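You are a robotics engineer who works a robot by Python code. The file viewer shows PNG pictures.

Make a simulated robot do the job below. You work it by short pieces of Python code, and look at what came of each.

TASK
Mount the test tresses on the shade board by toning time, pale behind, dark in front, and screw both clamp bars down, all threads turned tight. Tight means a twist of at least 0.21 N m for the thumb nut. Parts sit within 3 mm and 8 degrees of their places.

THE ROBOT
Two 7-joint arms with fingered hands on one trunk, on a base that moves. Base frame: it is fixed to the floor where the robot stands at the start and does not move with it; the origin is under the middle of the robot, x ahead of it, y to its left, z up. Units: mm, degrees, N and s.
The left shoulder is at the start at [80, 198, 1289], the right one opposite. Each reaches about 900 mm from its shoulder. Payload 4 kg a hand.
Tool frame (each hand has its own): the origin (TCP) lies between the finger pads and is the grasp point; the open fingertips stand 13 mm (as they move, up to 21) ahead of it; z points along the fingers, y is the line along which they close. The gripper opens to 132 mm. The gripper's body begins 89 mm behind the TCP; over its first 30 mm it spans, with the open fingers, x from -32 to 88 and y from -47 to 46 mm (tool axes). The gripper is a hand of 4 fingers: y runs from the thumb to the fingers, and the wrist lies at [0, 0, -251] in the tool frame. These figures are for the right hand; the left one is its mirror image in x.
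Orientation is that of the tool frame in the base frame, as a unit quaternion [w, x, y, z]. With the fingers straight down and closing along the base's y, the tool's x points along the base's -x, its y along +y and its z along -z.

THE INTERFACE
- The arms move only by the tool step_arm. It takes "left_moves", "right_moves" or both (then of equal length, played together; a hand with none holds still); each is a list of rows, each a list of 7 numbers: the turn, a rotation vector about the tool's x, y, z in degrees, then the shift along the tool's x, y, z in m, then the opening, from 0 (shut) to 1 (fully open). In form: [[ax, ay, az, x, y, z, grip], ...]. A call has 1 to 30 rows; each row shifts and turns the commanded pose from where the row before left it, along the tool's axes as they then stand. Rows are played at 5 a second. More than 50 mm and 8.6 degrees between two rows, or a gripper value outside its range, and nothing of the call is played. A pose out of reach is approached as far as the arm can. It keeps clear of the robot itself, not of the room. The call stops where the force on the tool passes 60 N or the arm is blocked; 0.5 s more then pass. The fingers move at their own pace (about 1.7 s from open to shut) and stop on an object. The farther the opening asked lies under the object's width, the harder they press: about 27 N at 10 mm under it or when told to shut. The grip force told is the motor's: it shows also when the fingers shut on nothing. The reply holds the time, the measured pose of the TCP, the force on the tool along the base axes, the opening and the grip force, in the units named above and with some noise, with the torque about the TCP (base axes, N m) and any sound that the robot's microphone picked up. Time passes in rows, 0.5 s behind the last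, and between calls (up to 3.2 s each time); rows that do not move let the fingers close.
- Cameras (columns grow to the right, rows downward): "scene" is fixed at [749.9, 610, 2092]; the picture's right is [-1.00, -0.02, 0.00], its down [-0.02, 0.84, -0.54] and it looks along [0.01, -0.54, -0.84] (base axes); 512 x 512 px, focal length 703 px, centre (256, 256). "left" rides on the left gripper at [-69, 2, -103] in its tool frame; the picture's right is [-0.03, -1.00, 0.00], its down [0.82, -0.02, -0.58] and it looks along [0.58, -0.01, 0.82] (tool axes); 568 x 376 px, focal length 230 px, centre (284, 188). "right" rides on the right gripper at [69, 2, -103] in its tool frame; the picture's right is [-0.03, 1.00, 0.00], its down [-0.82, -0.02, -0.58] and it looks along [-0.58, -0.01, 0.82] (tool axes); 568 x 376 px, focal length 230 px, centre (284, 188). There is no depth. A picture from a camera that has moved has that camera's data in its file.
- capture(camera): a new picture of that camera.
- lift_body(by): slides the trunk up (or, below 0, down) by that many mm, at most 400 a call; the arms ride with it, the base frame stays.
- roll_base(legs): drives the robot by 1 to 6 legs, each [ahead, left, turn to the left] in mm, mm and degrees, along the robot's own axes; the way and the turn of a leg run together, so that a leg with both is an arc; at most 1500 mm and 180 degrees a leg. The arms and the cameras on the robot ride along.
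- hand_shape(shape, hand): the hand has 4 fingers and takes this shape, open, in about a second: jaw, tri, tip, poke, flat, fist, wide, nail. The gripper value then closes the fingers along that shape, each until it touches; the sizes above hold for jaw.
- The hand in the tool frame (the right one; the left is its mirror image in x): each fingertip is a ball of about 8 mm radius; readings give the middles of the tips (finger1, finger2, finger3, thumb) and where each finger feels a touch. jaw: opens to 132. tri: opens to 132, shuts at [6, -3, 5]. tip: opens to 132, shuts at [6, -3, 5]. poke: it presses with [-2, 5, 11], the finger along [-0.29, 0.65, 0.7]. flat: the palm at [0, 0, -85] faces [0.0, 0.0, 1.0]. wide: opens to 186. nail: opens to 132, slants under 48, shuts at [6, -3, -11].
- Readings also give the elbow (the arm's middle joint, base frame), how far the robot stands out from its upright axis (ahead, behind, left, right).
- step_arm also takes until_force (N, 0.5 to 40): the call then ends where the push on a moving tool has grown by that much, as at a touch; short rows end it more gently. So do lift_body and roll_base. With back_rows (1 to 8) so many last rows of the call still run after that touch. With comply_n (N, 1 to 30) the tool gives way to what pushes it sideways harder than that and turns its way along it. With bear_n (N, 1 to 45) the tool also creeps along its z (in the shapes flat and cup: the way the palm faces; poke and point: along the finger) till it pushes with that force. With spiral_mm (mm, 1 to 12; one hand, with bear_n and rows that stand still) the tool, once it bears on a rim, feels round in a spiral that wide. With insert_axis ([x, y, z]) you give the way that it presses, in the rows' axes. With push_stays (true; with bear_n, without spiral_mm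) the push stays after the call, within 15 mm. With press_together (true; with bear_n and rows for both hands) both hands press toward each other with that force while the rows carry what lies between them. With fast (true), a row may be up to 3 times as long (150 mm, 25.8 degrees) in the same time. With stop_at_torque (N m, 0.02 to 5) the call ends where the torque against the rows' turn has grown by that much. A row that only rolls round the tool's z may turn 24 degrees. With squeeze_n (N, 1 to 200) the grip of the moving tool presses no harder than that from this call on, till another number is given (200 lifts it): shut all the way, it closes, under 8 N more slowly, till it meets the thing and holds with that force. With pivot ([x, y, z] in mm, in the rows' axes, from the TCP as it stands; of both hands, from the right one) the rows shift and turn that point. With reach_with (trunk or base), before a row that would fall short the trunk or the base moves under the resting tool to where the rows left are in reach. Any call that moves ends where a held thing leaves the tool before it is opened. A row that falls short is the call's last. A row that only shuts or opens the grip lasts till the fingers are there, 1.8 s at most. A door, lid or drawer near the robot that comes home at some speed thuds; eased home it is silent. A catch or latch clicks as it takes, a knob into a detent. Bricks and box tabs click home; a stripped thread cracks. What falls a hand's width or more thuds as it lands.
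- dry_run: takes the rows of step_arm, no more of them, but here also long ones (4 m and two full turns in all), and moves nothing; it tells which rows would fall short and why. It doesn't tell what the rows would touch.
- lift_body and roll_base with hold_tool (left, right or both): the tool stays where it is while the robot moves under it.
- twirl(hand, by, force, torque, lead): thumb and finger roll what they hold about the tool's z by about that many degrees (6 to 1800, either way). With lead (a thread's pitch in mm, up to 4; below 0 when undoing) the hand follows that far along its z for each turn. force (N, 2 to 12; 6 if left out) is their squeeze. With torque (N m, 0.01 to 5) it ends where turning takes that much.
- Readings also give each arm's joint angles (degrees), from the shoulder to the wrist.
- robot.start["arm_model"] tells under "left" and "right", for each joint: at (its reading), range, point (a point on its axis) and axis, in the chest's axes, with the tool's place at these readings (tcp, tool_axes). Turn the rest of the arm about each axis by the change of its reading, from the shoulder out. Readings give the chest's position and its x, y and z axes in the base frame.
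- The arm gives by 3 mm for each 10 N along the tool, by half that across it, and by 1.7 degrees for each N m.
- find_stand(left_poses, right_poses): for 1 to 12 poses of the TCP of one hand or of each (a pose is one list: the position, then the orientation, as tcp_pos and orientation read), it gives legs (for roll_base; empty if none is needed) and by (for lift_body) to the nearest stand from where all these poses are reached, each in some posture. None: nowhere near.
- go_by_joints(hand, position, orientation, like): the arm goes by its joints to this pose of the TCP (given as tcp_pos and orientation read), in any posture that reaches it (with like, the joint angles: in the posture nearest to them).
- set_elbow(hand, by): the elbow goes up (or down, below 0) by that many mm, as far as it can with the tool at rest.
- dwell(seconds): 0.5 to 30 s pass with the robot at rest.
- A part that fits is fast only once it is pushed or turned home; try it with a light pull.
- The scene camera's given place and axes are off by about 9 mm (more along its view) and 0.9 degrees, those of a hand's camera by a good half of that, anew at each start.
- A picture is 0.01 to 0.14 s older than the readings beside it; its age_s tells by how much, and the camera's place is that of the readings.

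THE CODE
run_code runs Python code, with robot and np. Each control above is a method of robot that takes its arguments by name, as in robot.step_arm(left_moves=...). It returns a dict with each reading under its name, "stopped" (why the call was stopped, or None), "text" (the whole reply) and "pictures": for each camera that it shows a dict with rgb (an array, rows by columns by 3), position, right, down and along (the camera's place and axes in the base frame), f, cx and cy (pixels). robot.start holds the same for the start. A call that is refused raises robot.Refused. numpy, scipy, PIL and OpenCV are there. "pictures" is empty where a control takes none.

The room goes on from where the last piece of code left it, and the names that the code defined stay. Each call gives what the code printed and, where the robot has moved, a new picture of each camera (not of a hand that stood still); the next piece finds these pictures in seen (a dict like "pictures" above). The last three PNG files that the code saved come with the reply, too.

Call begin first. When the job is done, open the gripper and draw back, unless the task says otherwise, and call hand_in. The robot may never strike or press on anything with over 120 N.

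Request:
begin()

```text
The code runs in /workdir/runs/start0.
clock: 0.0
left_tcp_pos: [485.5, 93.8, 986.4]
left_orientation: [-0.001, 0.0, 1.0, 0.0]
left_wrist_force: [-0.1, -1.0, -0.3]
left_ft_torque: [0.0, -0.03, 0.0]
left_finger_gap: 131.9
left_gripper_force: 0.1
left_shape: jaw
left_fingertips: [[-18.4, 73.5, 4.7], [17.9, 73.8, 4.9], [17.2, -73.8, 5.0], [-18.4, -73.8, 5.1]]
left_joint angles: [-14.4, -14.4, 92.9, 39.4, 106.3, 163.3, -149.3]
left_elbow: [207.3, 165.0, 1127.1]
right_tcp_pos: [503.7, -326.7, 986.5]
right_orientation: [0.0, 0.0, 1.0, 0.001]
right_wrist_force: [0.4, 0.7, 0.1]
right_ft_torque: [-0.04, 0.0, 0.02]
right_finger_gap: 132.0
right_gripper_force: 0.0
right_shape: jaw
right_fingertips: [[18.1, 73.8, 4.9], [-17.9, 73.8, 5.4], [-17.6, -74.2, 5.1], [17.4, -73.6, 5.1]]
right_joint angles: [16.9, -6.0, 85.7, 38.5, 105.8, 163.9, -1.1]
right_elbow: [227.8, -241.7, 1128.8]
trunk travel left (down, up): [-698.0, 142.0]
robot x, y, heading: [-0.0, -0.7, 0.0]
stands out: [581.0, 275.0, 280.0, 409.0]
chest position: [2.6, -0.3, 1288.7]
chest axes: [[1.0, 0.0, -0.0022], [0.0, 1.0, 0.0006], [0.0022, -0.0006, 1.0]]
at 0 s; pictures: scene, right, left
```

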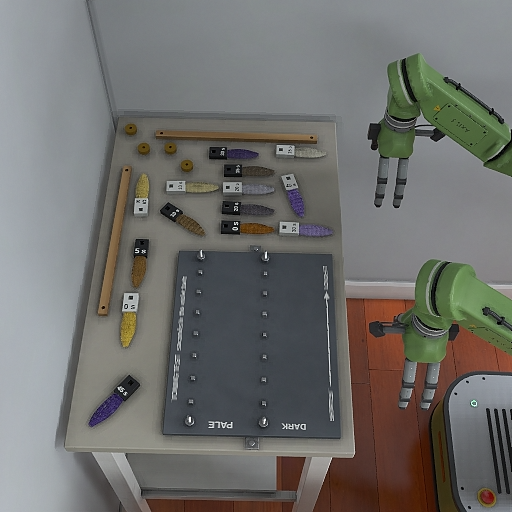

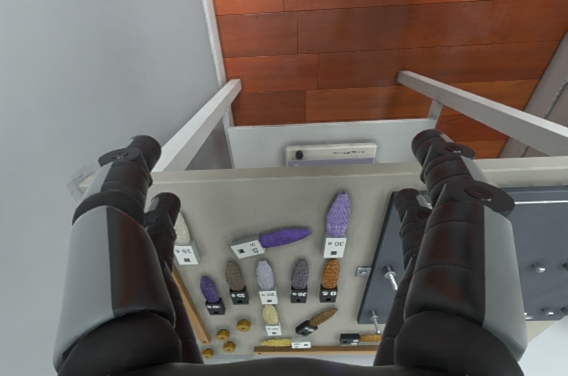

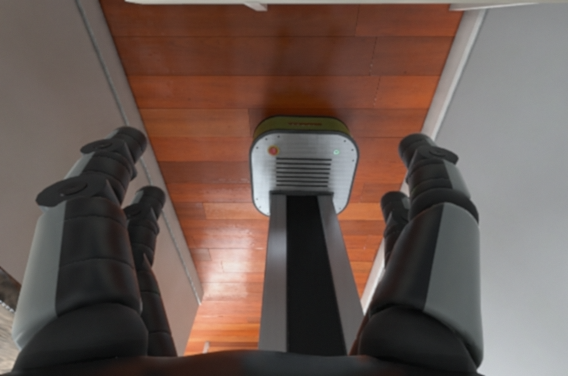

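```python
from PIL import Image
import cv2, json
print(robot.start.keys())
for k,v in robot.start['pictures'].items():
    print(k,{a:b for a,b in v.items() if a!='rgb'})
print(robot.start['arm_model'])
def up(img,box=None,s=3,name='a.png',rot=0):
    im=Image.fromarray(np.asarray(img).astype(np.uint8))
    if box: im=im.crop(box)
    im=im.resize((int(im.width*s),int(im.height*s)),Image.LANCZOS)
    if rot: im=im.rotate(rot,expand=True)
    im.save(name)
P=robot.start['pictures']
up(P['scene']['rgb'],(90,110,350,290),5,'a.png')
up(P['scene']['rgb'],(70,230,360,460),4.5,'b.png')
up(P['right']['rgb'],(150,170,430,376),4,'c.png',180)
```

```text
dict_keys(['stopped', 'text', 'clock', 'left_tcp_pos', 'left_orientation', 'left_wrist_force', 'left_ft_torque', 'left_finger_gap', 'left_gripper_force', 'left_shape', 'left_fingertips', 'left_joint angles', 'left_elbow', 'right_tcp_pos', 'right_orientation', 'right_wrist_force', 'right_ft_torque', 'right_finger_gap', 'right_gripper_force', 'right_shape', 'right_fingertips', 'right_joint angles', 'right_elbow', 'trunk travel left (down, up)', 'robot x, y, heading', 'stands out', 'chest position', 'chest axes', 'pictures', 'arm_model'])
scene {'position': array([ 749.9,  610. , 2092. ]), 'right': array([-0.9998, -0.0187,  0.    ]), 'down': array([-0.0158,  0.8442, -0.5357]), 'along': array([ 0.01  , -0.5357, -0.8444]), 'f': 703.4, 'cx': 256.0, 'cy': 256.0, 'age_s': 0.118}
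right {'position': array([ 431.8, -323.4, 1090.5]), 'right': array([0.0258, 0.9997, 0.0014]), 'down': array([ 0.816 , -0.0218,  0.5776]), 'along': array([ 0.5774, -0.0139, -0.8163]), 'f': 230.2, 'cx': 284.0, 'cy': 188.0, 'age_s': 0.113}
left {'position': array([ 555.9,   95.5, 1090. ]), 'right': array([ 0.0249, -0.9997,  0.0012]), 'down': array([-0.8155, -0.0196,  0.5784]), 'along': array([-0.5782, -0.0154, -0.8157]), 'f': 230.2, 'cx': 284.0, 'cy': 188.0, 'age_s': 0.123}
{'left': {'at': [-14.4, -14.35, 92.91, 39.43, 106.3, 163.34, -149.29], 'range': [[-107.0, 107.0], [-66.0, 124.0], [-26.0, 95.0], [2.0, 147.0], [-164.0, 164.0], [-164.0, 164.0], [-172.0, 172.0]], 'point': [[76.9, 198.4, 100.2], [77.2, 198.3, 0.2], [37.2, 208.6, -162.6], [203.5, 165.9, -160.2], [303.4, 140.2, -146.0], [480.7, 94.7, -48.2], [480.9, 94.7, -118.2]], 'axis': [[-0.0022, 0.0006, 1.0], [-0.2486, -0.9686, 0.0], [-0.2486, -0.9686, 0.0], [-0.2486, -0.9686, 0.0], [-0.8543, 0.2193, -0.4713], [-0.7463, 0.4425, 0.4973], [-0.0035, 0.0006, 1.0]], 'slides': [False, False, False, False, False, False, False], 'tcp': [481.5, 94.6, -299.5], 'tool_axes': [[-1.0, -0.0001, -0.0035], [-0.0001, 1.0, -0.0006], [0.0035, -0.0006, -1.0]]}, 'right': {'at': [16.93, -5.99, 85.69, 38.47, 105.8, 163.93, -1.14], 'range': [[-107.0, 107.0], [-66.0, 124.0], [-26.0, 95.0], [2.0, 147.0], [-164.0, 164.0], [-164.0, 164.0], [-172.0, 172.0]], 'point': [[76.9, -196.7, 100.5], [77.2, -196.8, 0.4], [60.8, -191.7, -166.6], [225.0, -241.7, -160.8], [323.6, -271.8, -146.3], [498.3, -325.0, -47.9], [498.6, -325.0, -117.9]], 'axis': [[0.0022, -0.0006, -1.0], [-0.2912, -0.9567, -0.0001], [-0.2912, -0.9567, -0.0001], [-0.2912, -0.9567, -0.0001], [0.8423, -0.2565, 0.474], [0.8678, -0.0178, -0.4966], [0.0041, -0.0005, -1.0]], 'slides': [False, False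, False, False, False, False, False], 'tcp': [499.4, -325.1, -299.3], 'tool_axes': [[-1.0, 0.0002, -0.0041], [0.0002, 1.0, -0.0005], [0.0041, -0.0005, -1.0]]}}
at 0 s; pictures: a.png, b.png, c.png
```

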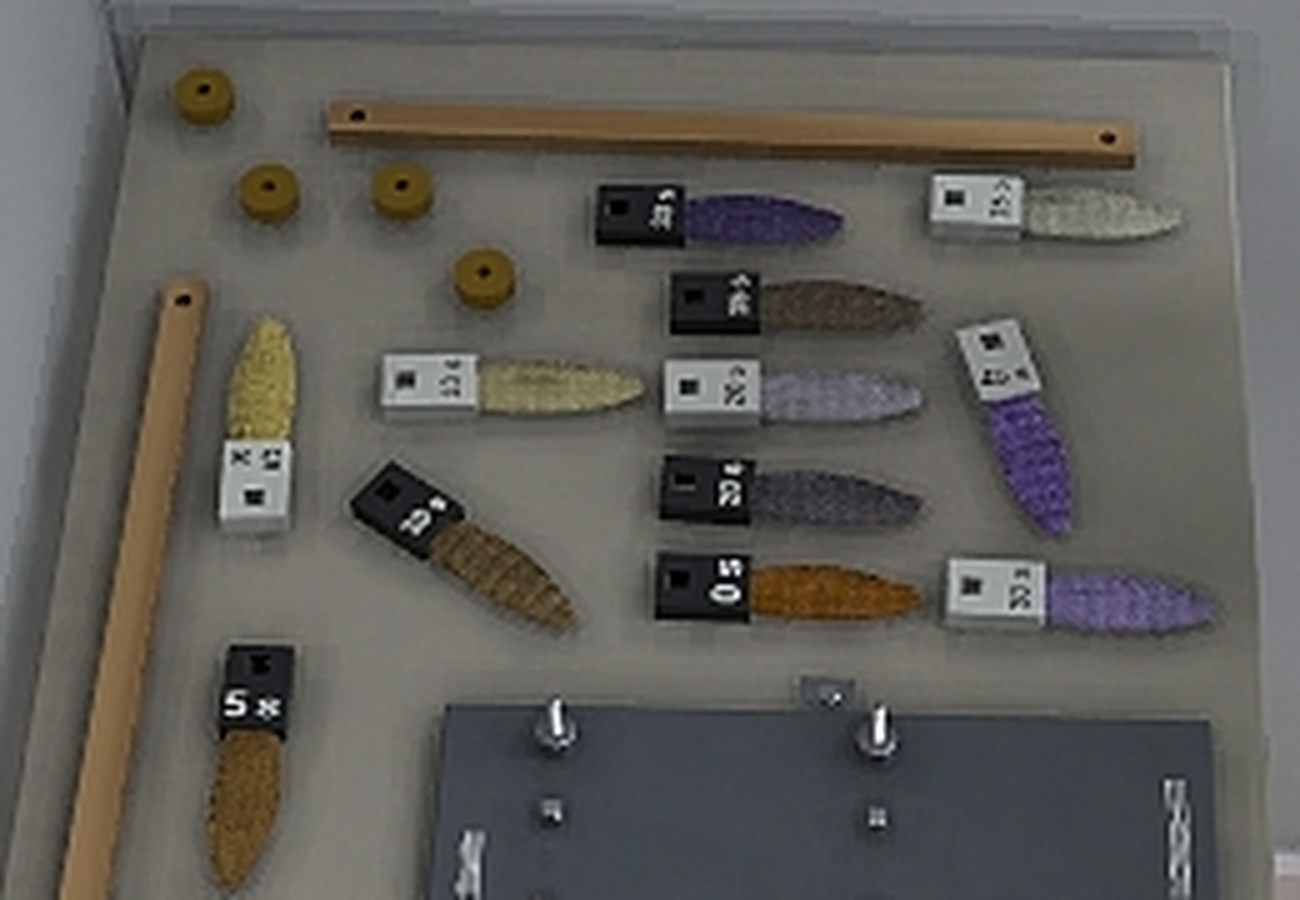

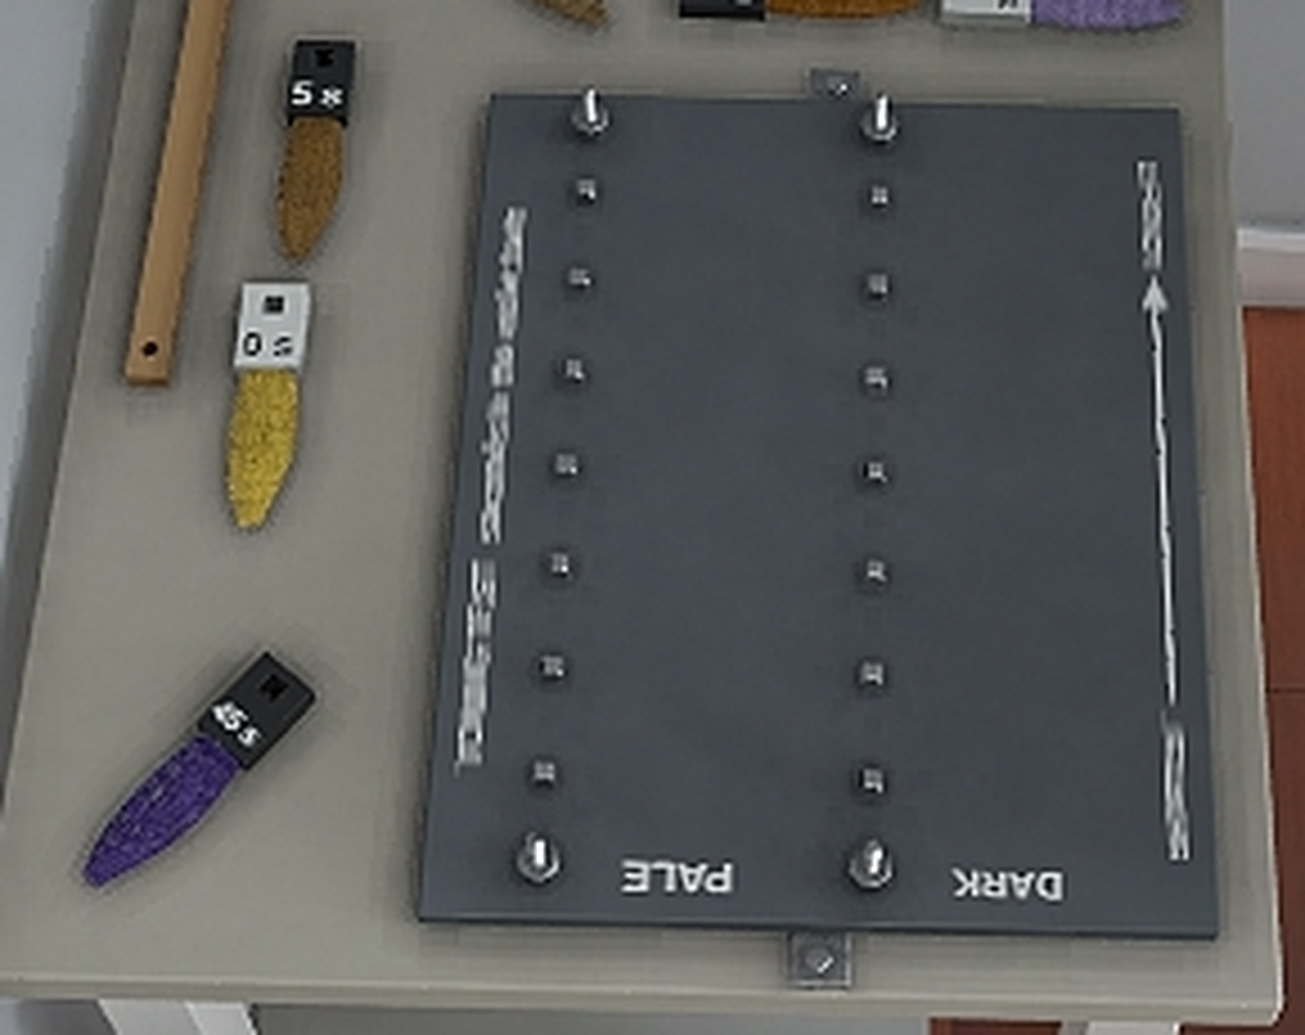

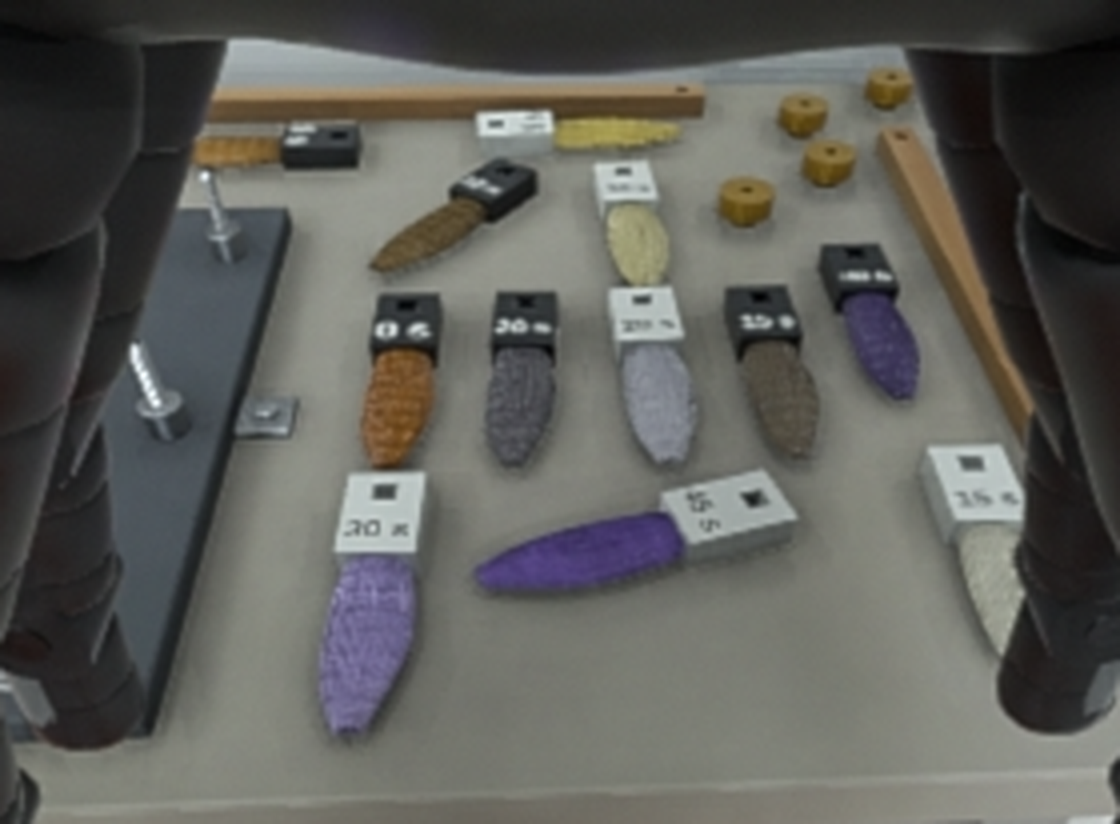

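```python
from scipy.spatial.transform import Rotation as Rot
def ray(c,u,v):
    d=np.array(c['along'])+np.array(c['right'])*(u-c['cx'])/c['f']+np.array(c['down'])*(v-c['cy'])/c['f']
    return np.array(c['position'],float),d/np.linalg.norm(d)
def onz(c,u,v,z):
    o,d=ray(c,u,v); return o+d*(z-o[2])/d[2]
def proj(c,p):
    q=np.array(p,float)-np.array(c['position']); z=q@np.array(c['along'])
    return np.stack([c['cx']+c['f']*(q@np.array(c['right']))/z,c['cy']+c['f']*(q@np.array(c['down']))/z],-1)
def tri(obs):
    A=np.zeros((3,3));b=np.zeros(3)
    for c,u,v in obs:
        o,d=ray(c,u,v);M=np.eye(3)-np.outer(d,d);A+=M;b+=M@o
    p=np.linalg.solve(A,b)
    return p,[np.round(proj(c,p)-[u,v],1) for c,u,v in obs]
S=P['scene'];R=P['right']
def sa(x,y): return (S,90+x/5,110+y/5)
def sb(x,y): return (S,70+x/4.5,230+y/4.5)
def rc(x,y): return (R,430-x/4,376-y/4)
for n,a,b in [('p30',sa(972,586),rc(385,491)),('p45',sa(991,341),rc(753,498)),('p15',sa(955,198),rc(972,463)),('p20',sa(689,386),rc(642,299)),('p10',sa(405,380),rc(623,171)),('nut',sa(484,272),rc(746,187)),('nut',sa(204,90),rc(888,76)),('studtop',sa(880,707),rc(136,345)),('studtop',sa(557,702),rc(205,172)),('boardcorner',sa(447,706),rc(289,209)),('bar',sa(184,299),rc(683,90))]:
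    print(n,*tri([a,b]))
```

```text
p30 [ 709.0874158  -250.92720937  862.15465575] [array([-1.7, -2.8]), array([ 3.1, -3.4])]
p45 [ 698.91259407 -385.85946178  863.4918157 ] [array([-1. , -3.6]), array([ 4.5, -3.9])]
p15 [ 713.46038884 -468.35074298  866.2314561 ] [array([-0.3, -4. ]), array([ 5.7, -3.8])]
p20 [ 831.93914235 -353.95015649  867.12746277] [array([-0.8, -3.2]), array([ 3.1, -3. ])]
p10 [ 956.56407659 -352.46171724  868.7560317 ] [array([-0.6, -2.8]), array([ 2.2, -2.3])]
nut [ 925.18263951 -411.7563048   873.26979249] [array([-0.4, -3.1]), array([ 2.8, -2.6])]
nut [1061.56096725 -513.91126878  875.45570915] [array([-0. , -2.1]), array([ 1.9, -1.7])]
studtop [ 747.64560224 -163.71901144  899.56500517] [array([-1.7, -2.5]), array([ 2.8, -3.1])]
studtop [ 877.4249996  -162.39859037  903.15932223] [array([-1.4, -2.9]), array([ 2.4, -2.9])]
boardcorner [ 926.27931888 -182.55651018  866.14071168] [array([-1.1, -2.5]), array([ 1.8, -2.2])]
bar [1058.16370806 -393.5866523   870.58226761] [array([-0.3, -2.3]), array([ 1.7, -1.8])]
at 0 s; pictures: none, as the robot has not moved
```

```python
L=P['left']
for n,u,v,z in [('table far right',119,117,850),('near right',336,122,850),('near left',354,454,850),('far left',65,448,850),('b1',179.3,251.2,862),('b2',332,254.5,862),('b3',340.5,438,862),('b4',163.3,434,862),('peg',*sb(880,195)[1:],872),('peg',*sb(872,780)[1:],872),('peg',*sb(586,190)[1:],872),('peg',*sb(545,772)[1:],872),('d45',*sb(273,686)[1:],865),('p0',*sb(273,304)[1:],865),('bar',*sb(150,349)[1:],865),('bar2',*sa(358,115)[1:],865),('bar2',*sa(1107,138)[1:],865)]:
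    print(n,onz(S,u,v,z).round())
for n,u,v in [('leg foot',235,82),('leg foot',403,75),('wall',230,126),('wall',425,120)]:
    print(n,onz(R,u,v,0).round())
for u,v in [(305,117),(255,130),(355,135)]:
    print('base',onz(L,u,v,30).round())
print('base top',tri([(S,474,404),(L,335,152)]),tri([(S,487,496),(L,273,150)]))
q=[0,0,1,0]
for poses in ([[1060,-514,870]+q,[700,-470,870]+q,[750,130,900]+q,[880,130,900]+q,[1030,100,870]+q],[[1060,-514,870]+q,[700,-470,870]+q,[880,-160,900]+q],[[750,-160,900]+q,[880,130,900]+q,[750,130,900]+q,[880,-160,900]+q]):
    print(robot.find_stand(right_poses=poses))
up(P['right']['rgb'],None,2,'c.png',180)
up(P['scene']['rgb'],(60,400,512,512),3,'b.png')
```

```text
table far right [1099. -565.  850.]
near right [ 581. -559.  850.]
near left [583. 235. 850.]
far left [1097.  234.  850.]
b1 [ 924. -179.  862.]
b2 [ 607. -177.  862.]
b3 [607. 210. 862.]
b4 [923. 209. 862.]
peg [ 744. -123.  872.]
peg [744. 152. 872.]
peg [ 877. -123.  872.]
peg [876. 151. 872.]
d45 [992. 114. 865.]
p0 [1012.  -66.  865.]
bar [1063.  -42.  865.]
bar2 [ 990. -503.  865.]
bar2 [ 642. -495.  865.]
leg foot [ 629. -542.    0.]
leg foot [620. 186.   0.]
wall [ 826. -595.    0.]
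wall [821. 346.   0.]
base [210. -12.  30.]
base [142. 223.  30.]
base [ 128. -261.   30.]
base top (array([ 153.58912213, -107.7250085 ,  245.42242568]), [array([ 3.3, -5.4]), array([-3.2, -2.9])]) (array([143.76776459, 137.04541312, 214.22751038]), [array([ 5. , -3.5]), array([-1.8, -3.4])])
{'stopped': None, 'text': 'legs: None\nby: None', 'legs': None, 'by': None, 'pictures': {}}
{'stopped': None, 'text': 'legs: [[600.0, -150.0, 0.0]]\nby: 0.0', 'legs': [[600.0, -150.0, 0.0]], 'by': 0.0, 'pictures': {}}
{'stopped': None, 'text': 'legs: [[300.0, 75.0, 0.0], [0.0, 0.0, 15.0]]\nby: 0.0', 'legs': [[300.0, 75.0, 0.0], [0.0, 0.0, 15.0]], 'by': 0.0, 'pictures': {}}
at 0 s; pictures: scene, c.png, b.png
```

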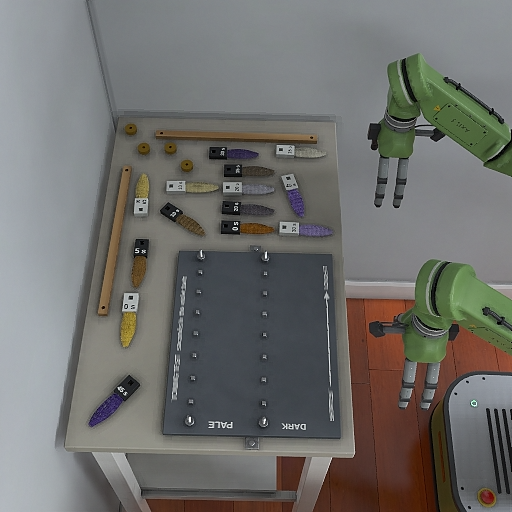

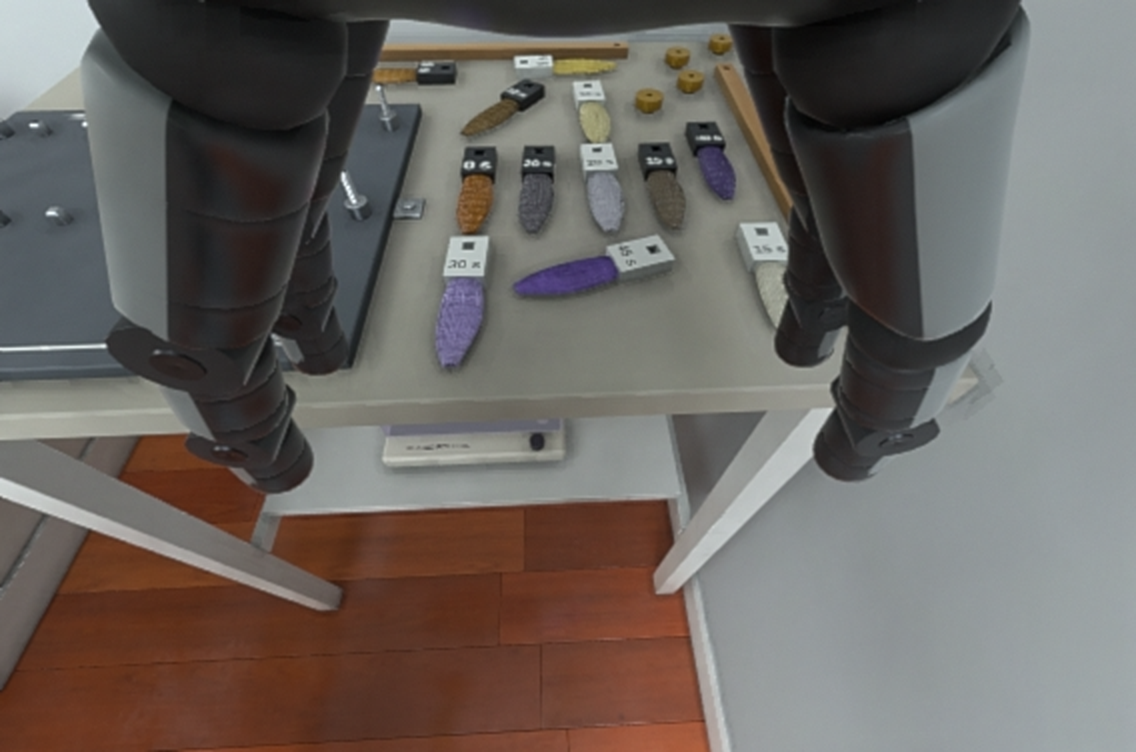

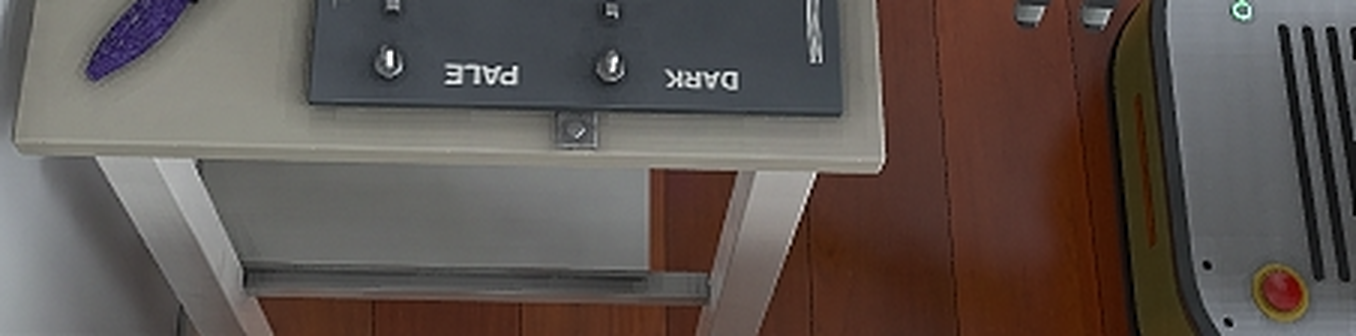

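```python
from scipy.optimize import least_squares
AM=robot.start['arm_model']
def fk(hand,q,pts=False):
    m=AM[hand];Rm=np.eye(3);t=np.zeros(3);PP=[]
    for i in range(7):
        a=np.array(m['axis'][i]);a=a/np.linalg.norm(a);p=np.array(m['point'][i])
        PP.append(Rm@p+t)
        Ri=Rot.from_rotvec(a*np.radians(q[i]-m['at'][i])).as_matrix()
        t=t+Rm@(p-Ri@p);Rm=Rm@Ri
    T=Rm@np.array(m['tcp'])+t;A=Rm@np.array(m['tool_axes']).T
    return (T,A,PP) if pts else (T,A)
def ik(hand,p,Rt,q0=None,marg=2):
    m=AM[hand];rg=np.array(m['range']);lo=rg[:,0]+marg;hi=rg[:,1]-marg
    q0=np.clip(np.array(m['at'] if q0 is None else q0,float),lo+.01,hi-.01)
    def f(q):
        T,A=fk(hand,q);return np.r_[T-p,Rot.from_matrix(A@Rt.T).as_rotvec()*300,(q-q0)*0.002]
    r=least_squares(f,q0,bounds=(lo,hi));return r.x,np.linalg.norm(r.fun[:6])
RD=np.diag([-1.,1,-1])
for dz in (-500,-420,-350,-280):
    out=[]
    for d in (150,200,250,300,350,400,500,550,580,600,620,640):
        q,e=ik('right',np.array([77+d,-197,dz]),RD)
        out.append((d,round(e)))
    print(dz,out)
for d in (250,300,400,500,600):
    q,e=ik('right',np.array([77+d,-197,-420]),RD);print(d,q.round(),[p.round() for p in fk('right',q,True)[2][2:4]])
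# shelf front edge
for z in (150,200,250,300):
    print(z,onz(R,568-670/2,376-500/2,z).round(),onz(R,568-280/2,376-517/2,z).round(),onz(S,60+648/3,400+272/3,z).round())
for z in (200,250):
    print([onz(L,u,v,z).round() for u,v in [(305,130),(252,170),(356,170),(305,117)]], onz(S,439,440,z).round(),onz(S,490,372,z).round(),onz(S,430,430,z-100).round())
print([onz(L,u,v,0).round() for u,v in [(200,295),(105,10),(465,15),(385,230)]])
```

```text
-500 [(150, 0), (200, 0), (250, 0), (300, 0), (350, 0), (400, 0), (500, 0), (550, 0), (580, 0), (600, 2), (620, 17), (640, 31)]
-420 [(150, 0), (200, 0), (250, 0), (300, 0), (350, 0), (400, 0), (500, 0), (550, 0), (580, 0), (600, 0), (620, 0), (640, 12)]
-350 [(150, 27), (200, 19), (250, 0), (300, 0), (350, 0), (400, 0), (500, 0), (550, 0), (580, 0), (600, 0), (620, 0), (640, 0)]
-280 [(150, 76), (200, 70), (250, 48), (300, 49), (350, 43), (400, 25), (500, 0), (550, 0), (580, 0), (600, 0), (620, 0), (640, 0)]
250 [  0. -46.  61. 100. 113. 156.  23.] [array([ -43., -197., -117.]), array([  36., -197., -269.])]
300 [  0. -37.  65.  88. 115. 154.  25.] [array([ -24., -197., -134.]), array([  86., -197., -266.])]
400 [  0. -16.  63.  64. 122. 146.  32.] [array([  32., -197., -161.]), array([ 180., -197., -248.])]
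500 [  0.  11.  51.  44. 131. 133.  41.] [array([ 108., -197., -165.]), array([ 273., -197., -213.])]
600 [  0.  48.  19.  25. 143. 112.  53.] [array([ 202., -197., -112.]), array([ 371., -197., -144.])]
150 [ 772. -545.  150.] [757. 262. 150.] [705. 127. 150.]
200 [ 754. -534.  200.] [740. 231. 200.] [706. 139. 200.]
250 [ 736. -522.  250.] [723. 200. 250.] [707. 152. 250.]
300 [ 718. -510.  300.] [706. 169. 300.] [708. 164. 300.]
[array([213.,   1., 200.]), array([ 21., 225., 200.]), array([  32., -242.,  200.]), array([265.,   5., 200.])] [261.  -4. 200.] [  90. -207.  200.] [258. -66. 100.]
[array([232.,   7., 250.]), array([ 51., 218., 250.]), array([  61., -223.,  250.]), array([282.,  11., 250.])] [274.  12. 250.] [ 108. -185.  250.] [270. -49. 150.]
[array([-1369.,   773.,     0.]), array([584., 766.,   0.]), array([ 603., -591.,    0.]), array([-544., -607.,    0.])]
at 0 s; pictures: none, as the robot has not moved
```

```python
ST={'r':robot.start}
def upd(r):
    if 'right_tcp_pos' in r: ST['r']=r
    return r
def q2R(q): return Rot.from_quat([q[1],q[2],q[3],q[0]]).as_matrix()
def R2q(M):
    x,y,z,w=Rot.from_matrix(M).as_quat();return [float(w),float(x),float(y),float(z)]
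def pose(h,r=None):
    r=r or ST['r'];return np.array(r[h+'_tcp_pos'],float),q2R(r[h+'_orientation'])
GR={'left':1.0,'right':1.0}
def Rz(a): return Rot.from_euler('z',a,degrees=True).as_matrix()
def Ry(a): return Rot.from_euler('y',a,degrees=True).as_matrix()
def Rx(a): return Rot.from_euler('x',a,degrees=True).as_matrix()
def down(h,yaw=0,tilt=0):
    # yaw 0: the camera on the robot's side of the hand, looking ahead; tilt>0: camera looks more steeply down
    return Rz(yaw)@Ry(tilt)@(RD if h=='right' else Rz(180)@RD)
def mkrows(p0,R0,p1,R1,g,step=40,ang=8,n=None):
    rv=Rot.from_matrix(R0.T@R1).as_rotvec();d=np.array(p1,float)-p0
    if n is None: n=int(max(1,np.ceil(np.linalg.norm(d)/step),np.ceil(np.degrees(np.linalg.norm(rv))/ang)))
    rows=[];Rc=R0
    for i in range(n):
        rows.append([*map(float,np.degrees(rv)/n),*map(float,Rc.T@d/n/1000),float(g)])
        Rc=Rc@Rot.from_rotvec(rv/n).as_matrix()
    return rows
def step(h,rows,**kw):
    GR[h]=rows[-1][6]
    r=upd(robot.step_arm(**{h+'_moves':rows},**kw))
    if r['stopped']: print('STOPPED',r['stopped'])
    return r
def goto(h,p,Rm=None,g=None,step_=40,ang=8,n=None,**kw):
    p0,R0=pose(h);Rm=R0 if Rm is None else Rm;g=GR[h] if g is None else g
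    rows=mkrows(p0,R0,p,Rm,g,step_,ang,n)
    for i in range(0,len(rows),30):
        r=step(h,rows[i:i+30],**kw)
        if r['stopped']: break
    return r
def err(h,p,Rm):
    a,b=pose(h);return (a-p).round(1),np.degrees(Rot.from_matrix(b@Rm.T).as_rotvec()).round(2)
def show(h):
    r=ST['r'];print(h,r[h+'_tcp_pos'],r[h+'_orientation'],'F',r[h+'_wrist_force'],'T',r[h+'_ft_torque'],'gap',r[h+'_finger_gap'],r[h+'_gripper_force'],'q',r[h+'_joint angles'])
r=goto('right',[430,-200,1010],down('right',0));print(r['text']);print(err('right',[430,-200,1010],down('right',0)))
for a in (90,-90):
    print(robot.dry_run(left_moves=[[0,0,a,0,0,0,1]]*2)['text'])
```

```text
clock: 1.0
left_tcp_pos: [486.5, 93.3, 986.9]
left_orientation: [-0.002, 0.0, 1.0, 0.001]
left_wrist_force: [0.5, -0.7, -0.1]
left_ft_torque: [0.01, 0.01, 0.01]
left_finger_gap: 131.9
left_gripper_force: 0.1
left_shape: jaw
left_fingertips: [[-18.4, 73.5, 4.7], [17.9, 73.8, 4.9], [17.2, -73.8, 5.0], [-18.4, -73.8, 5.1]]
left_joint angles: [-14.3, -14.2, 93.0, 39.1, 106.2, 163.4, -149.4]
left_elbow: [208.0, 165.5, 1130.1]
right_tcp_pos: [484.3, -289.6, 990.8]
right_orientation: [-0.001, 0.0, 1.0, 0.001]
right_wrist_force: [0.7, -0.2, -0.1]
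right_ft_torque: [0.03, 0.01, 0.0]
right_finger_gap: 132.0
right_gripper_force: 0.1
right_shape: jaw
right_fingertips: [[18.1, 73.8, 4.9], [-17.9, 73.8, 5.4], [-17.6, -74.2, 5.1], [17.4, -73.6, 5.1]]
right_joint angles: [12.8, -16.0, 94.9, 39.4, 104.7, 165.0, 2.0]
right_elbow: [201.6, -224.8, 1128.1]
right hand out of reach, approached as far as the arm can: row 2 (row 2: joint 3, 6 at its end (1 is at the shoulder); short by 31.0 mm and 0.0 degrees)
right joints allow a turn about the tool's z of: [160.0, -170.0]
trunk travel left (down, up): [-698.0, 142.0]
robot x, y, heading: [-0.0, -0.7, 0.0]
stands out: [582.0, 275.0, 279.0, 372.0]
chest position: [2.8, -0.7, 1288.0]
chest axes: [[1.0, 0.0, -0.0029], [0.0, 1.0, 0.001], [0.0029, -0.001, 1.0]]
(array([ 54.3, -89.6, -19.2]), array([0.11, 0.11, 0.  ]))
left hand would fall short: row 1, 2 (row 1: joint 3, 7 at its end (1 is at the shoulder); short by 1.0 mm and 62.0 degrees; another posture of the arm reaches the last pose; with reach_with the robot looks for a place from which the rows are in reach)
left fingertips at the last pose, as now bent (base frame): [[467.0, 20.0, 982.0], [503.0, 20.0, 982.0], [503.0, 168.0, 982.0], [467.0, 168.0, 982.0]]
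every row is in reach
left fingertips at the last pose, as now bent (base frame): [[467.0, 20.0, 982.0], [503.0, 20.0, 982.0], [503.0, 168.0, 982.0], [467.0, 168.0, 982.0]]
at 1 s; pictures: scene, right
```

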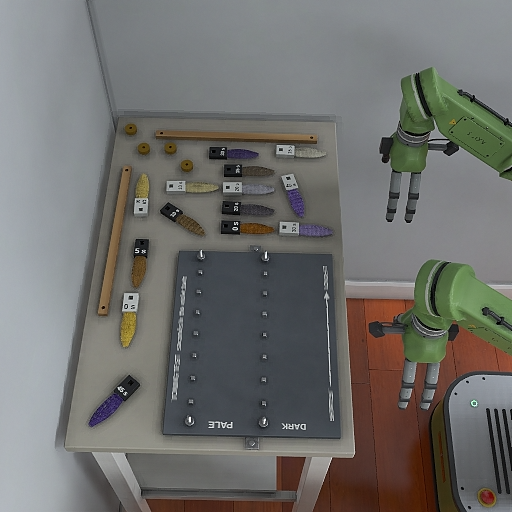

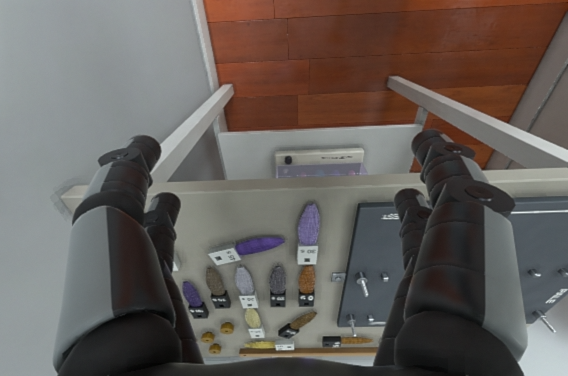

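```python
r=step('left',[[0,0,-20,0,0,0,1]]*9);show('left')
r=goto('left',[500,330,975],down('left',0));show('left')
r=goto('right',[510,-200,975],down('right',0));show('right');print(err('right',[510,-200,975],down('right',0)))
print(r['text'])
```

```text
left [485.6, 92.8, 987.6] [-0.001, 1.0, 0.0, -0.002] F [1.1, 0.1, 0.1] T [-0.01, 0.03, 0.01] gap 131.9 0.0 q [-14.5, -14.0, 92.6, 39.6, 104.6, 165.1, 29.1]
left [501.1, 330.7, 973.3] [0.001, 1.0, -0.001, 0.002] F [0.6, -0.4, -0.5] T [-0.01, 0.02, -0.01] gap 131.9 0.0 q [17.7, -8.5, 87.5, 36.8, 114.1, 155.0, 6.1]
right [509.8, -200.6, 975.5] [0.002, 0.0, 1.0, 0.0] F [0.5, 0.0, -0.2] T [0.01, -0.01, -0.02] gap 132.0 0.1 q [0.6, -10.5, 85.0, 44.3, 104.7, 165.1, 14.1]
(array([-0.2, -0.6,  0.5]), array([ 0.  , -0.23,  0.  ]))
clock: 7.7
left_tcp_pos: [500.5, 329.9, 972.1]
left_orientation: [0.001, 1.0, -0.001, 0.002]
left_wrist_force: [0.2, 0.2, 0.6]
left_ft_torque: [-0.06, 0.01, -0.01]
left_finger_gap: 131.9
left_gripper_force: 0.0
left_shape: jaw
left_fingertips: [[-18.4, 73.5, 4.7], [17.9, 73.8, 4.9], [17.2, -73.8, 5.0], [-18.4, -73.8, 5.1]]
left_joint angles: [17.7, -8.5, 87.5, 36.8, 114.0, 155.1, 6.2]
left_elbow: [218.4, 242.0, 1124.7]
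right_tcp_pos: [509.8, -200.6, 975.5]
right_orientation: [0.002, 0.0, 1.0, 0.0]
right_wrist_force: [0.5, 0.0, -0.2]
right_ft_torque: [0.01, -0.01, -0.02]
right_finger_gap: 132.0
right_gripper_force: 0.1
right_shape: jaw
right_fingertips: [[18.1, 73.8, 4.9], [-17.9, 73.8, 5.4], [-17.6, -74.2, 5.1], [17.4, -73.6, 5.1]]
right_joint angles: [0.6, -10.5, 85.0, 44.3, 104.7, 165.1, 14.1]
right_elbow: [219.5, -196.3, 1113.6]
right joints allow a turn about the tool's z of: [150.0, -200.0]
trunk travel left (down, up): [-698.0, 142.0]
robot x, y, heading: [-0.0, -0.7, 0.0]
stands out: [563.0, 275.0, 414.0, 284.0]
chest position: [4.0, 0.8, 1288.2]
chest axes: [[1.0, 0.0, -0.0024], [0.0, 1.0, -0.0004], [0.0024, 0.0004, 1.0]]
at 8 s; pictures: scene, right, left
```

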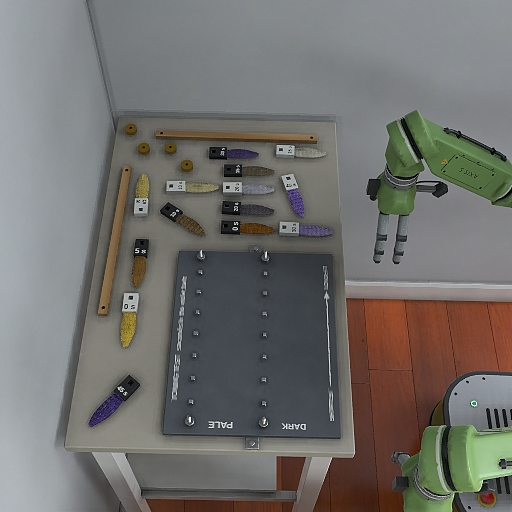

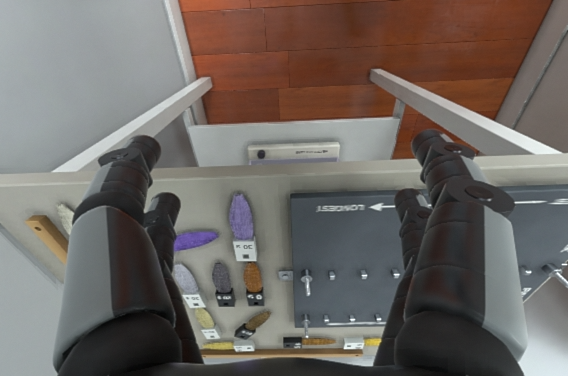

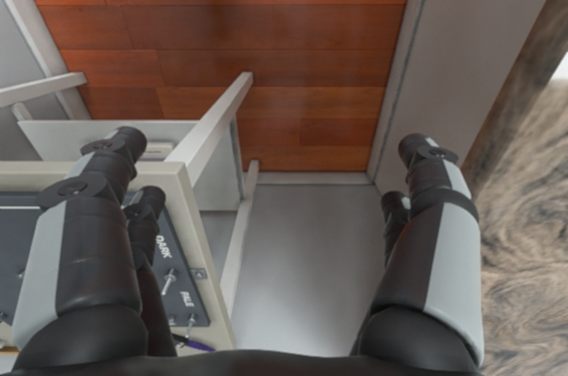

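```python
r=upd(robot.roll_base(legs=[[0,-140,0],[240,0,0]]));print(r['text'])
```

```text
clock: 11.3
left_tcp_pos: [742.2, 189.4, 973.6]
left_orientation: [0.001, 1.0, 0.002, 0.002]
left_wrist_force: [0.5, -0.3, 0.4]
left_ft_torque: [0.0, -0.03, 0.01]
left_finger_gap: 131.9
left_gripper_force: 0.0
left_shape: jaw
left_fingertips: [[-18.4, 73.5, 4.7], [17.9, 73.8, 4.9], [17.2, -73.8, 5.0], [-18.4, -73.8, 5.1]]
left_joint angles: [17.7, -8.6, 87.6, 36.8, 114.0, 155.1, 6.1]
left_elbow: [459.9, 101.9, 1125.9]
right_tcp_pos: [752.8, -342.1, 974.1]
right_orientation: [0.003, -0.002, 1.0, 0.0]
right_wrist_force: [0.3, 0.5, -0.4]
right_ft_torque: [0.01, -0.01, 0.03]
right_finger_gap: 132.0
right_gripper_force: 0.1
right_shape: jaw
right_fingertips: [[18.1, 73.8, 4.9], [-17.9, 73.8, 5.4], [-17.6, -74.2, 5.1], [17.4, -73.6, 5.1]]
right_joint angles: [0.6, -10.6, 85.1, 44.2, 104.6, 165.1, 14.1]
right_elbow: [461.3, -340.0, 1114.6]
trunk travel left (down, up): [-698.0, 142.0]
robot x, y, heading: [241.0, -142.7, 0.5]
stands out: [563.0, 275.0, 413.0, 284.0]
chest position: [245.9, -142.1, 1288.4]
chest axes: [[1.0, 0.0031, -0.003], [-0.0031, 1.0, -0.0003], [0.003, 0.0004, 1.0]]
at 11 s; pictures: scene, right, left
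```

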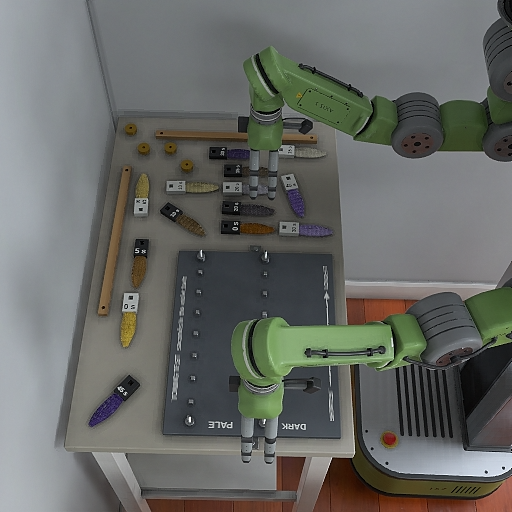

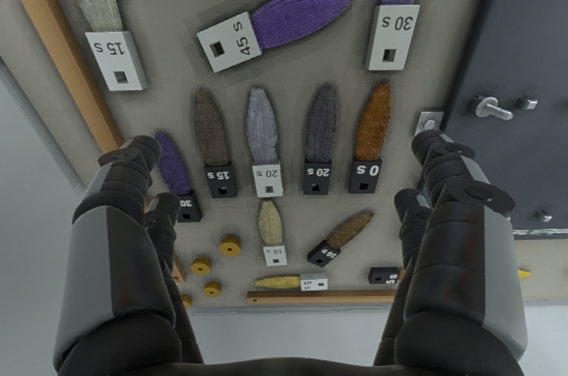

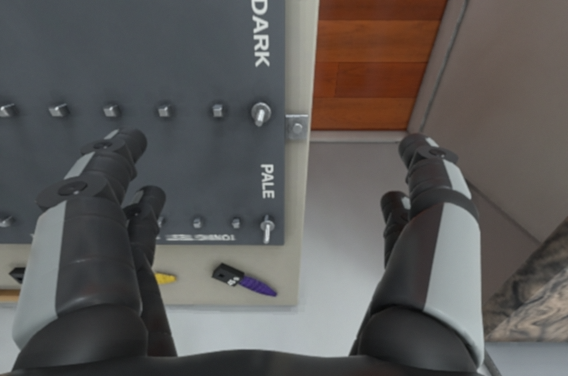

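```python
r=upd(robot.roll_base(legs=[[160,20,0]]));print(r['text'])
```

```text
clock: 13.5
left_tcp_pos: [898.5, 210.3, 972.2]
left_orientation: [0.001, 1.0, 0.003, 0.002]
left_wrist_force: [0.1, 0.1, 0.3]
left_ft_torque: [0.0, -0.01, 0.03]
left_finger_gap: 131.9
left_gripper_force: 0.0
left_shape: jaw
left_fingertips: [[-18.4, 73.5, 4.7], [17.9, 73.8, 4.9], [17.2, -73.8, 5.0], [-18.4, -73.8, 5.1]]
left_joint angles: [17.7, -8.6, 87.6, 36.8, 114.0, 155.1, 6.1]
left_elbow: [618.3, 120.7, 1124.7]
right_tcp_pos: [910.0, -320.5, 976.0]
right_orientation: [0.003, -0.003, 1.0, 0.0]
right_wrist_force: [-0.7, -0.1, 0.1]
right_ft_torque: [-0.02, 0.01, 0.0]
right_finger_gap: 132.0
right_gripper_force: 0.1
right_shape: jaw
right_fingertips: [[18.1, 73.8, 4.9], [-17.9, 73.8, 5.4], [-17.6, -74.2, 5.1], [17.4, -73.6, 5.1]]
right_joint angles: [0.6, -10.6, 85.1, 44.2, 104.6, 165.1, 14.1]
right_elbow: [619.4, -318.4, 1111.4]
trunk travel left (down, up): [-698.0, 142.0]
robot x, y, heading: [397.4, -120.3, 0.4]
stands out: [564.0, 275.0, 414.0, 284.0]
chest position: [401.7, -120.8, 1287.7]
chest axes: [[1.0, 0.0044, -0.0034], [-0.0044, 1.0, -0.0004], [0.0034, 0.0005, 1.0]]
at 14 s; pictures: scene, right, left
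```

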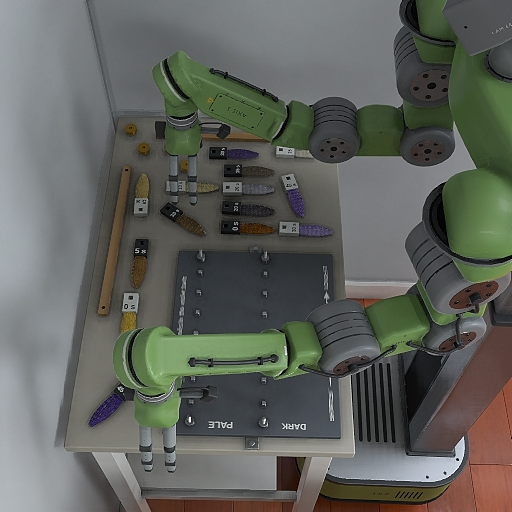

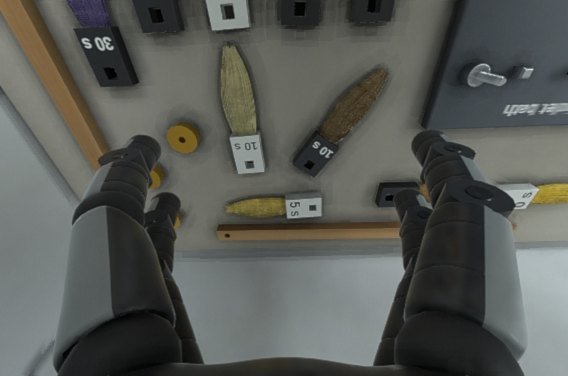

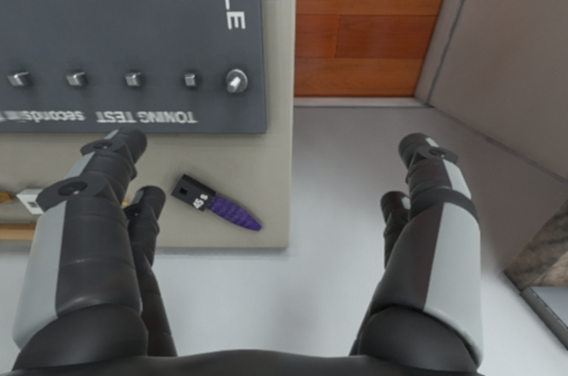

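```python
import pickle
VIEWS=[]
def snap(h,keep=True,nread=2):
    rs=[upd(robot.dwell(seconds=0.5)) for _ in range(max(0,nread-1))]
    r=robot.capture(camera=h)
    if h+'_tcp_pos' in r: upd(r);rs.append(r)
    ps=[pose(h,x) for x in rs]
    p=np.mean([a for a,b in ps],0);Rm=Rot.from_matrix(np.array([b for a,b in ps])).mean().as_matrix()
    c=r['pictures'][h]
    v=dict(h=h,rgb=np.array(c['rgb']).astype(np.uint8),p=p,R=Rm,nom={k:x for k,x in c.items() if k!='rgb'},ps=ps,q=ST['r'][h+'_joint angles'])
    if keep: VIEWS.append(v)
    return v
r=robot.capture(camera='right');print(r.keys());print(r['text'])
for i in range(4):
    v=snap('right',False);print([a for a,b in v['ps']],v['nom']['position'],(v['R'].T@(v['nom']['position']-v['p'])).round(1),(v['R'].T@v['nom']['along']).round(4),(v['R'].T@v['nom']['right']).round(4))
goto('left',[780,300,972]);show('left')
for p,yaw in [((850,-330,960),0),((780,-330,940),0),((850,-330,950),45),((850,-330,950),90),((850,-300,950),135),((850,-300,950),-45),((850,-330,950),-90),((920,-400,950),-30),((900,-250,950),0)]:
    goto('right',p,down('right',yaw),ang=8.4);print(err('right',p,down('right',yaw)),ST['r']['right_joint angles']);snap('right')
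def sheet(vs,name='s.png',cols=3,s=1):
    ims=[v['rgb'] if isinstance(v,dict) else v for v in vs]
    while len(ims)%cols: ims.append(np.zeros_like(ims[0]))
    im=np.vstack([np.hstack(ims[i:i+cols]) for i in range(0,len(ims),cols)])
    up(im,None,s,name)
sheet(VIEWS)
```

```text
dict_keys(['stopped', 'text', 'taken', 'pictures'])
taken
[array([ 909.5, -320.6,  976.2])] [ 837.9 -319.4 1076.9] [  71.     1.6 -101.1] [-0.5748 -0.0153  0.8182] [-2.560e-02  9.997e-01  6.000e-04]
[array([ 908.2, -321.1,  974.7])] [ 836.7 -318.7 1077.3] [  70.7    2.8 -103.2] [-0.5749 -0.0161  0.818 ] [-0.0262  0.9997  0.0013]
[array([ 908.2, -321.1,  974.7])] [ 836.7 -318.7 1077.3] [  70.7    2.8 -103.2] [-0.5749 -0.0161  0.818 ] [-0.0262  0.9997  0.0013]
[array([ 908.3, -321.1,  974.7])] [ 836.9 -318.7 1077.2] [  70.6    2.8 -103.1] [-0.5748 -0.0162  0.8181] [-0.0262  0.9997  0.0013]
left [789.2, 294.5, 971.1] [-0.002, 1.0, 0.002, 0.005] F [-0.7, -0.1, -0.7] T [-0.02, -0.01, 0.0] gap 131.9 0.1 q [34.9, -27.7, 96.1, 50.3, 106.0, 164.0, -19.2]
(array([-0.8,  1.3,  1.4]), array([ 0.  , -0.11, -0.11])) [2.0, -29.9, 94.0, 54.3, 104.9, 164.9, 13.3]
(array([ 0.3, -1.6, -1.2]), array([-0.11,  0.11, -0.23])) [2.5, -49.8, 92.5, 75.3, 106.0, 163.6, 14.0]
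(array([1.8, 0.6, 2.5]), array([0.  , 0.  , 0.43])) [2.0, -30.5, 94.9, 52.3, 111.0, 158.4, -26.2]
(array([ 0.9, -1.9, -0.7]), array([-0.08, -0.08,  0.  ])) [2.3, -30.2, 93.9, 53.0, 111.0, 158.4, -71.1]
(array([-0.6,  1. ,  0.7]), array([ 0.26,  0.02, -0.03])) [-2.6, -30.8, 94.9, 52.3, 111.7, 157.7, -110.6]
(array([ 3.2,  1.1, -0.3]), array([   0.2 ,   -0.23, -114.27])) [-2.7, -31.2, 96.4, 50.3, 114.3, 154.5, -173.5]
(array([ 2.3, 31. , -2.8]), array([  0.  ,  -0.17, -69.02])) [-2.8, -31.1, 96.1, 50.3, 114.5, 154.3, -173.5]
(array([-66.5, 101.8,  -3.9]), array([   0.65,   -0.32, -127.99])) [-2.7, -31.2, 95.5, 51.1, 115.3, 153.2, -173.6]
(array([-44.7, -49.6,  -5. ]), array([   0.64,   -0.16, -157.04])) [-2.8, -31.2, 96.2, 49.9, 116.3, 152.1, -173.6]
at 32 s; pictures: scene, right, left, s.png
```

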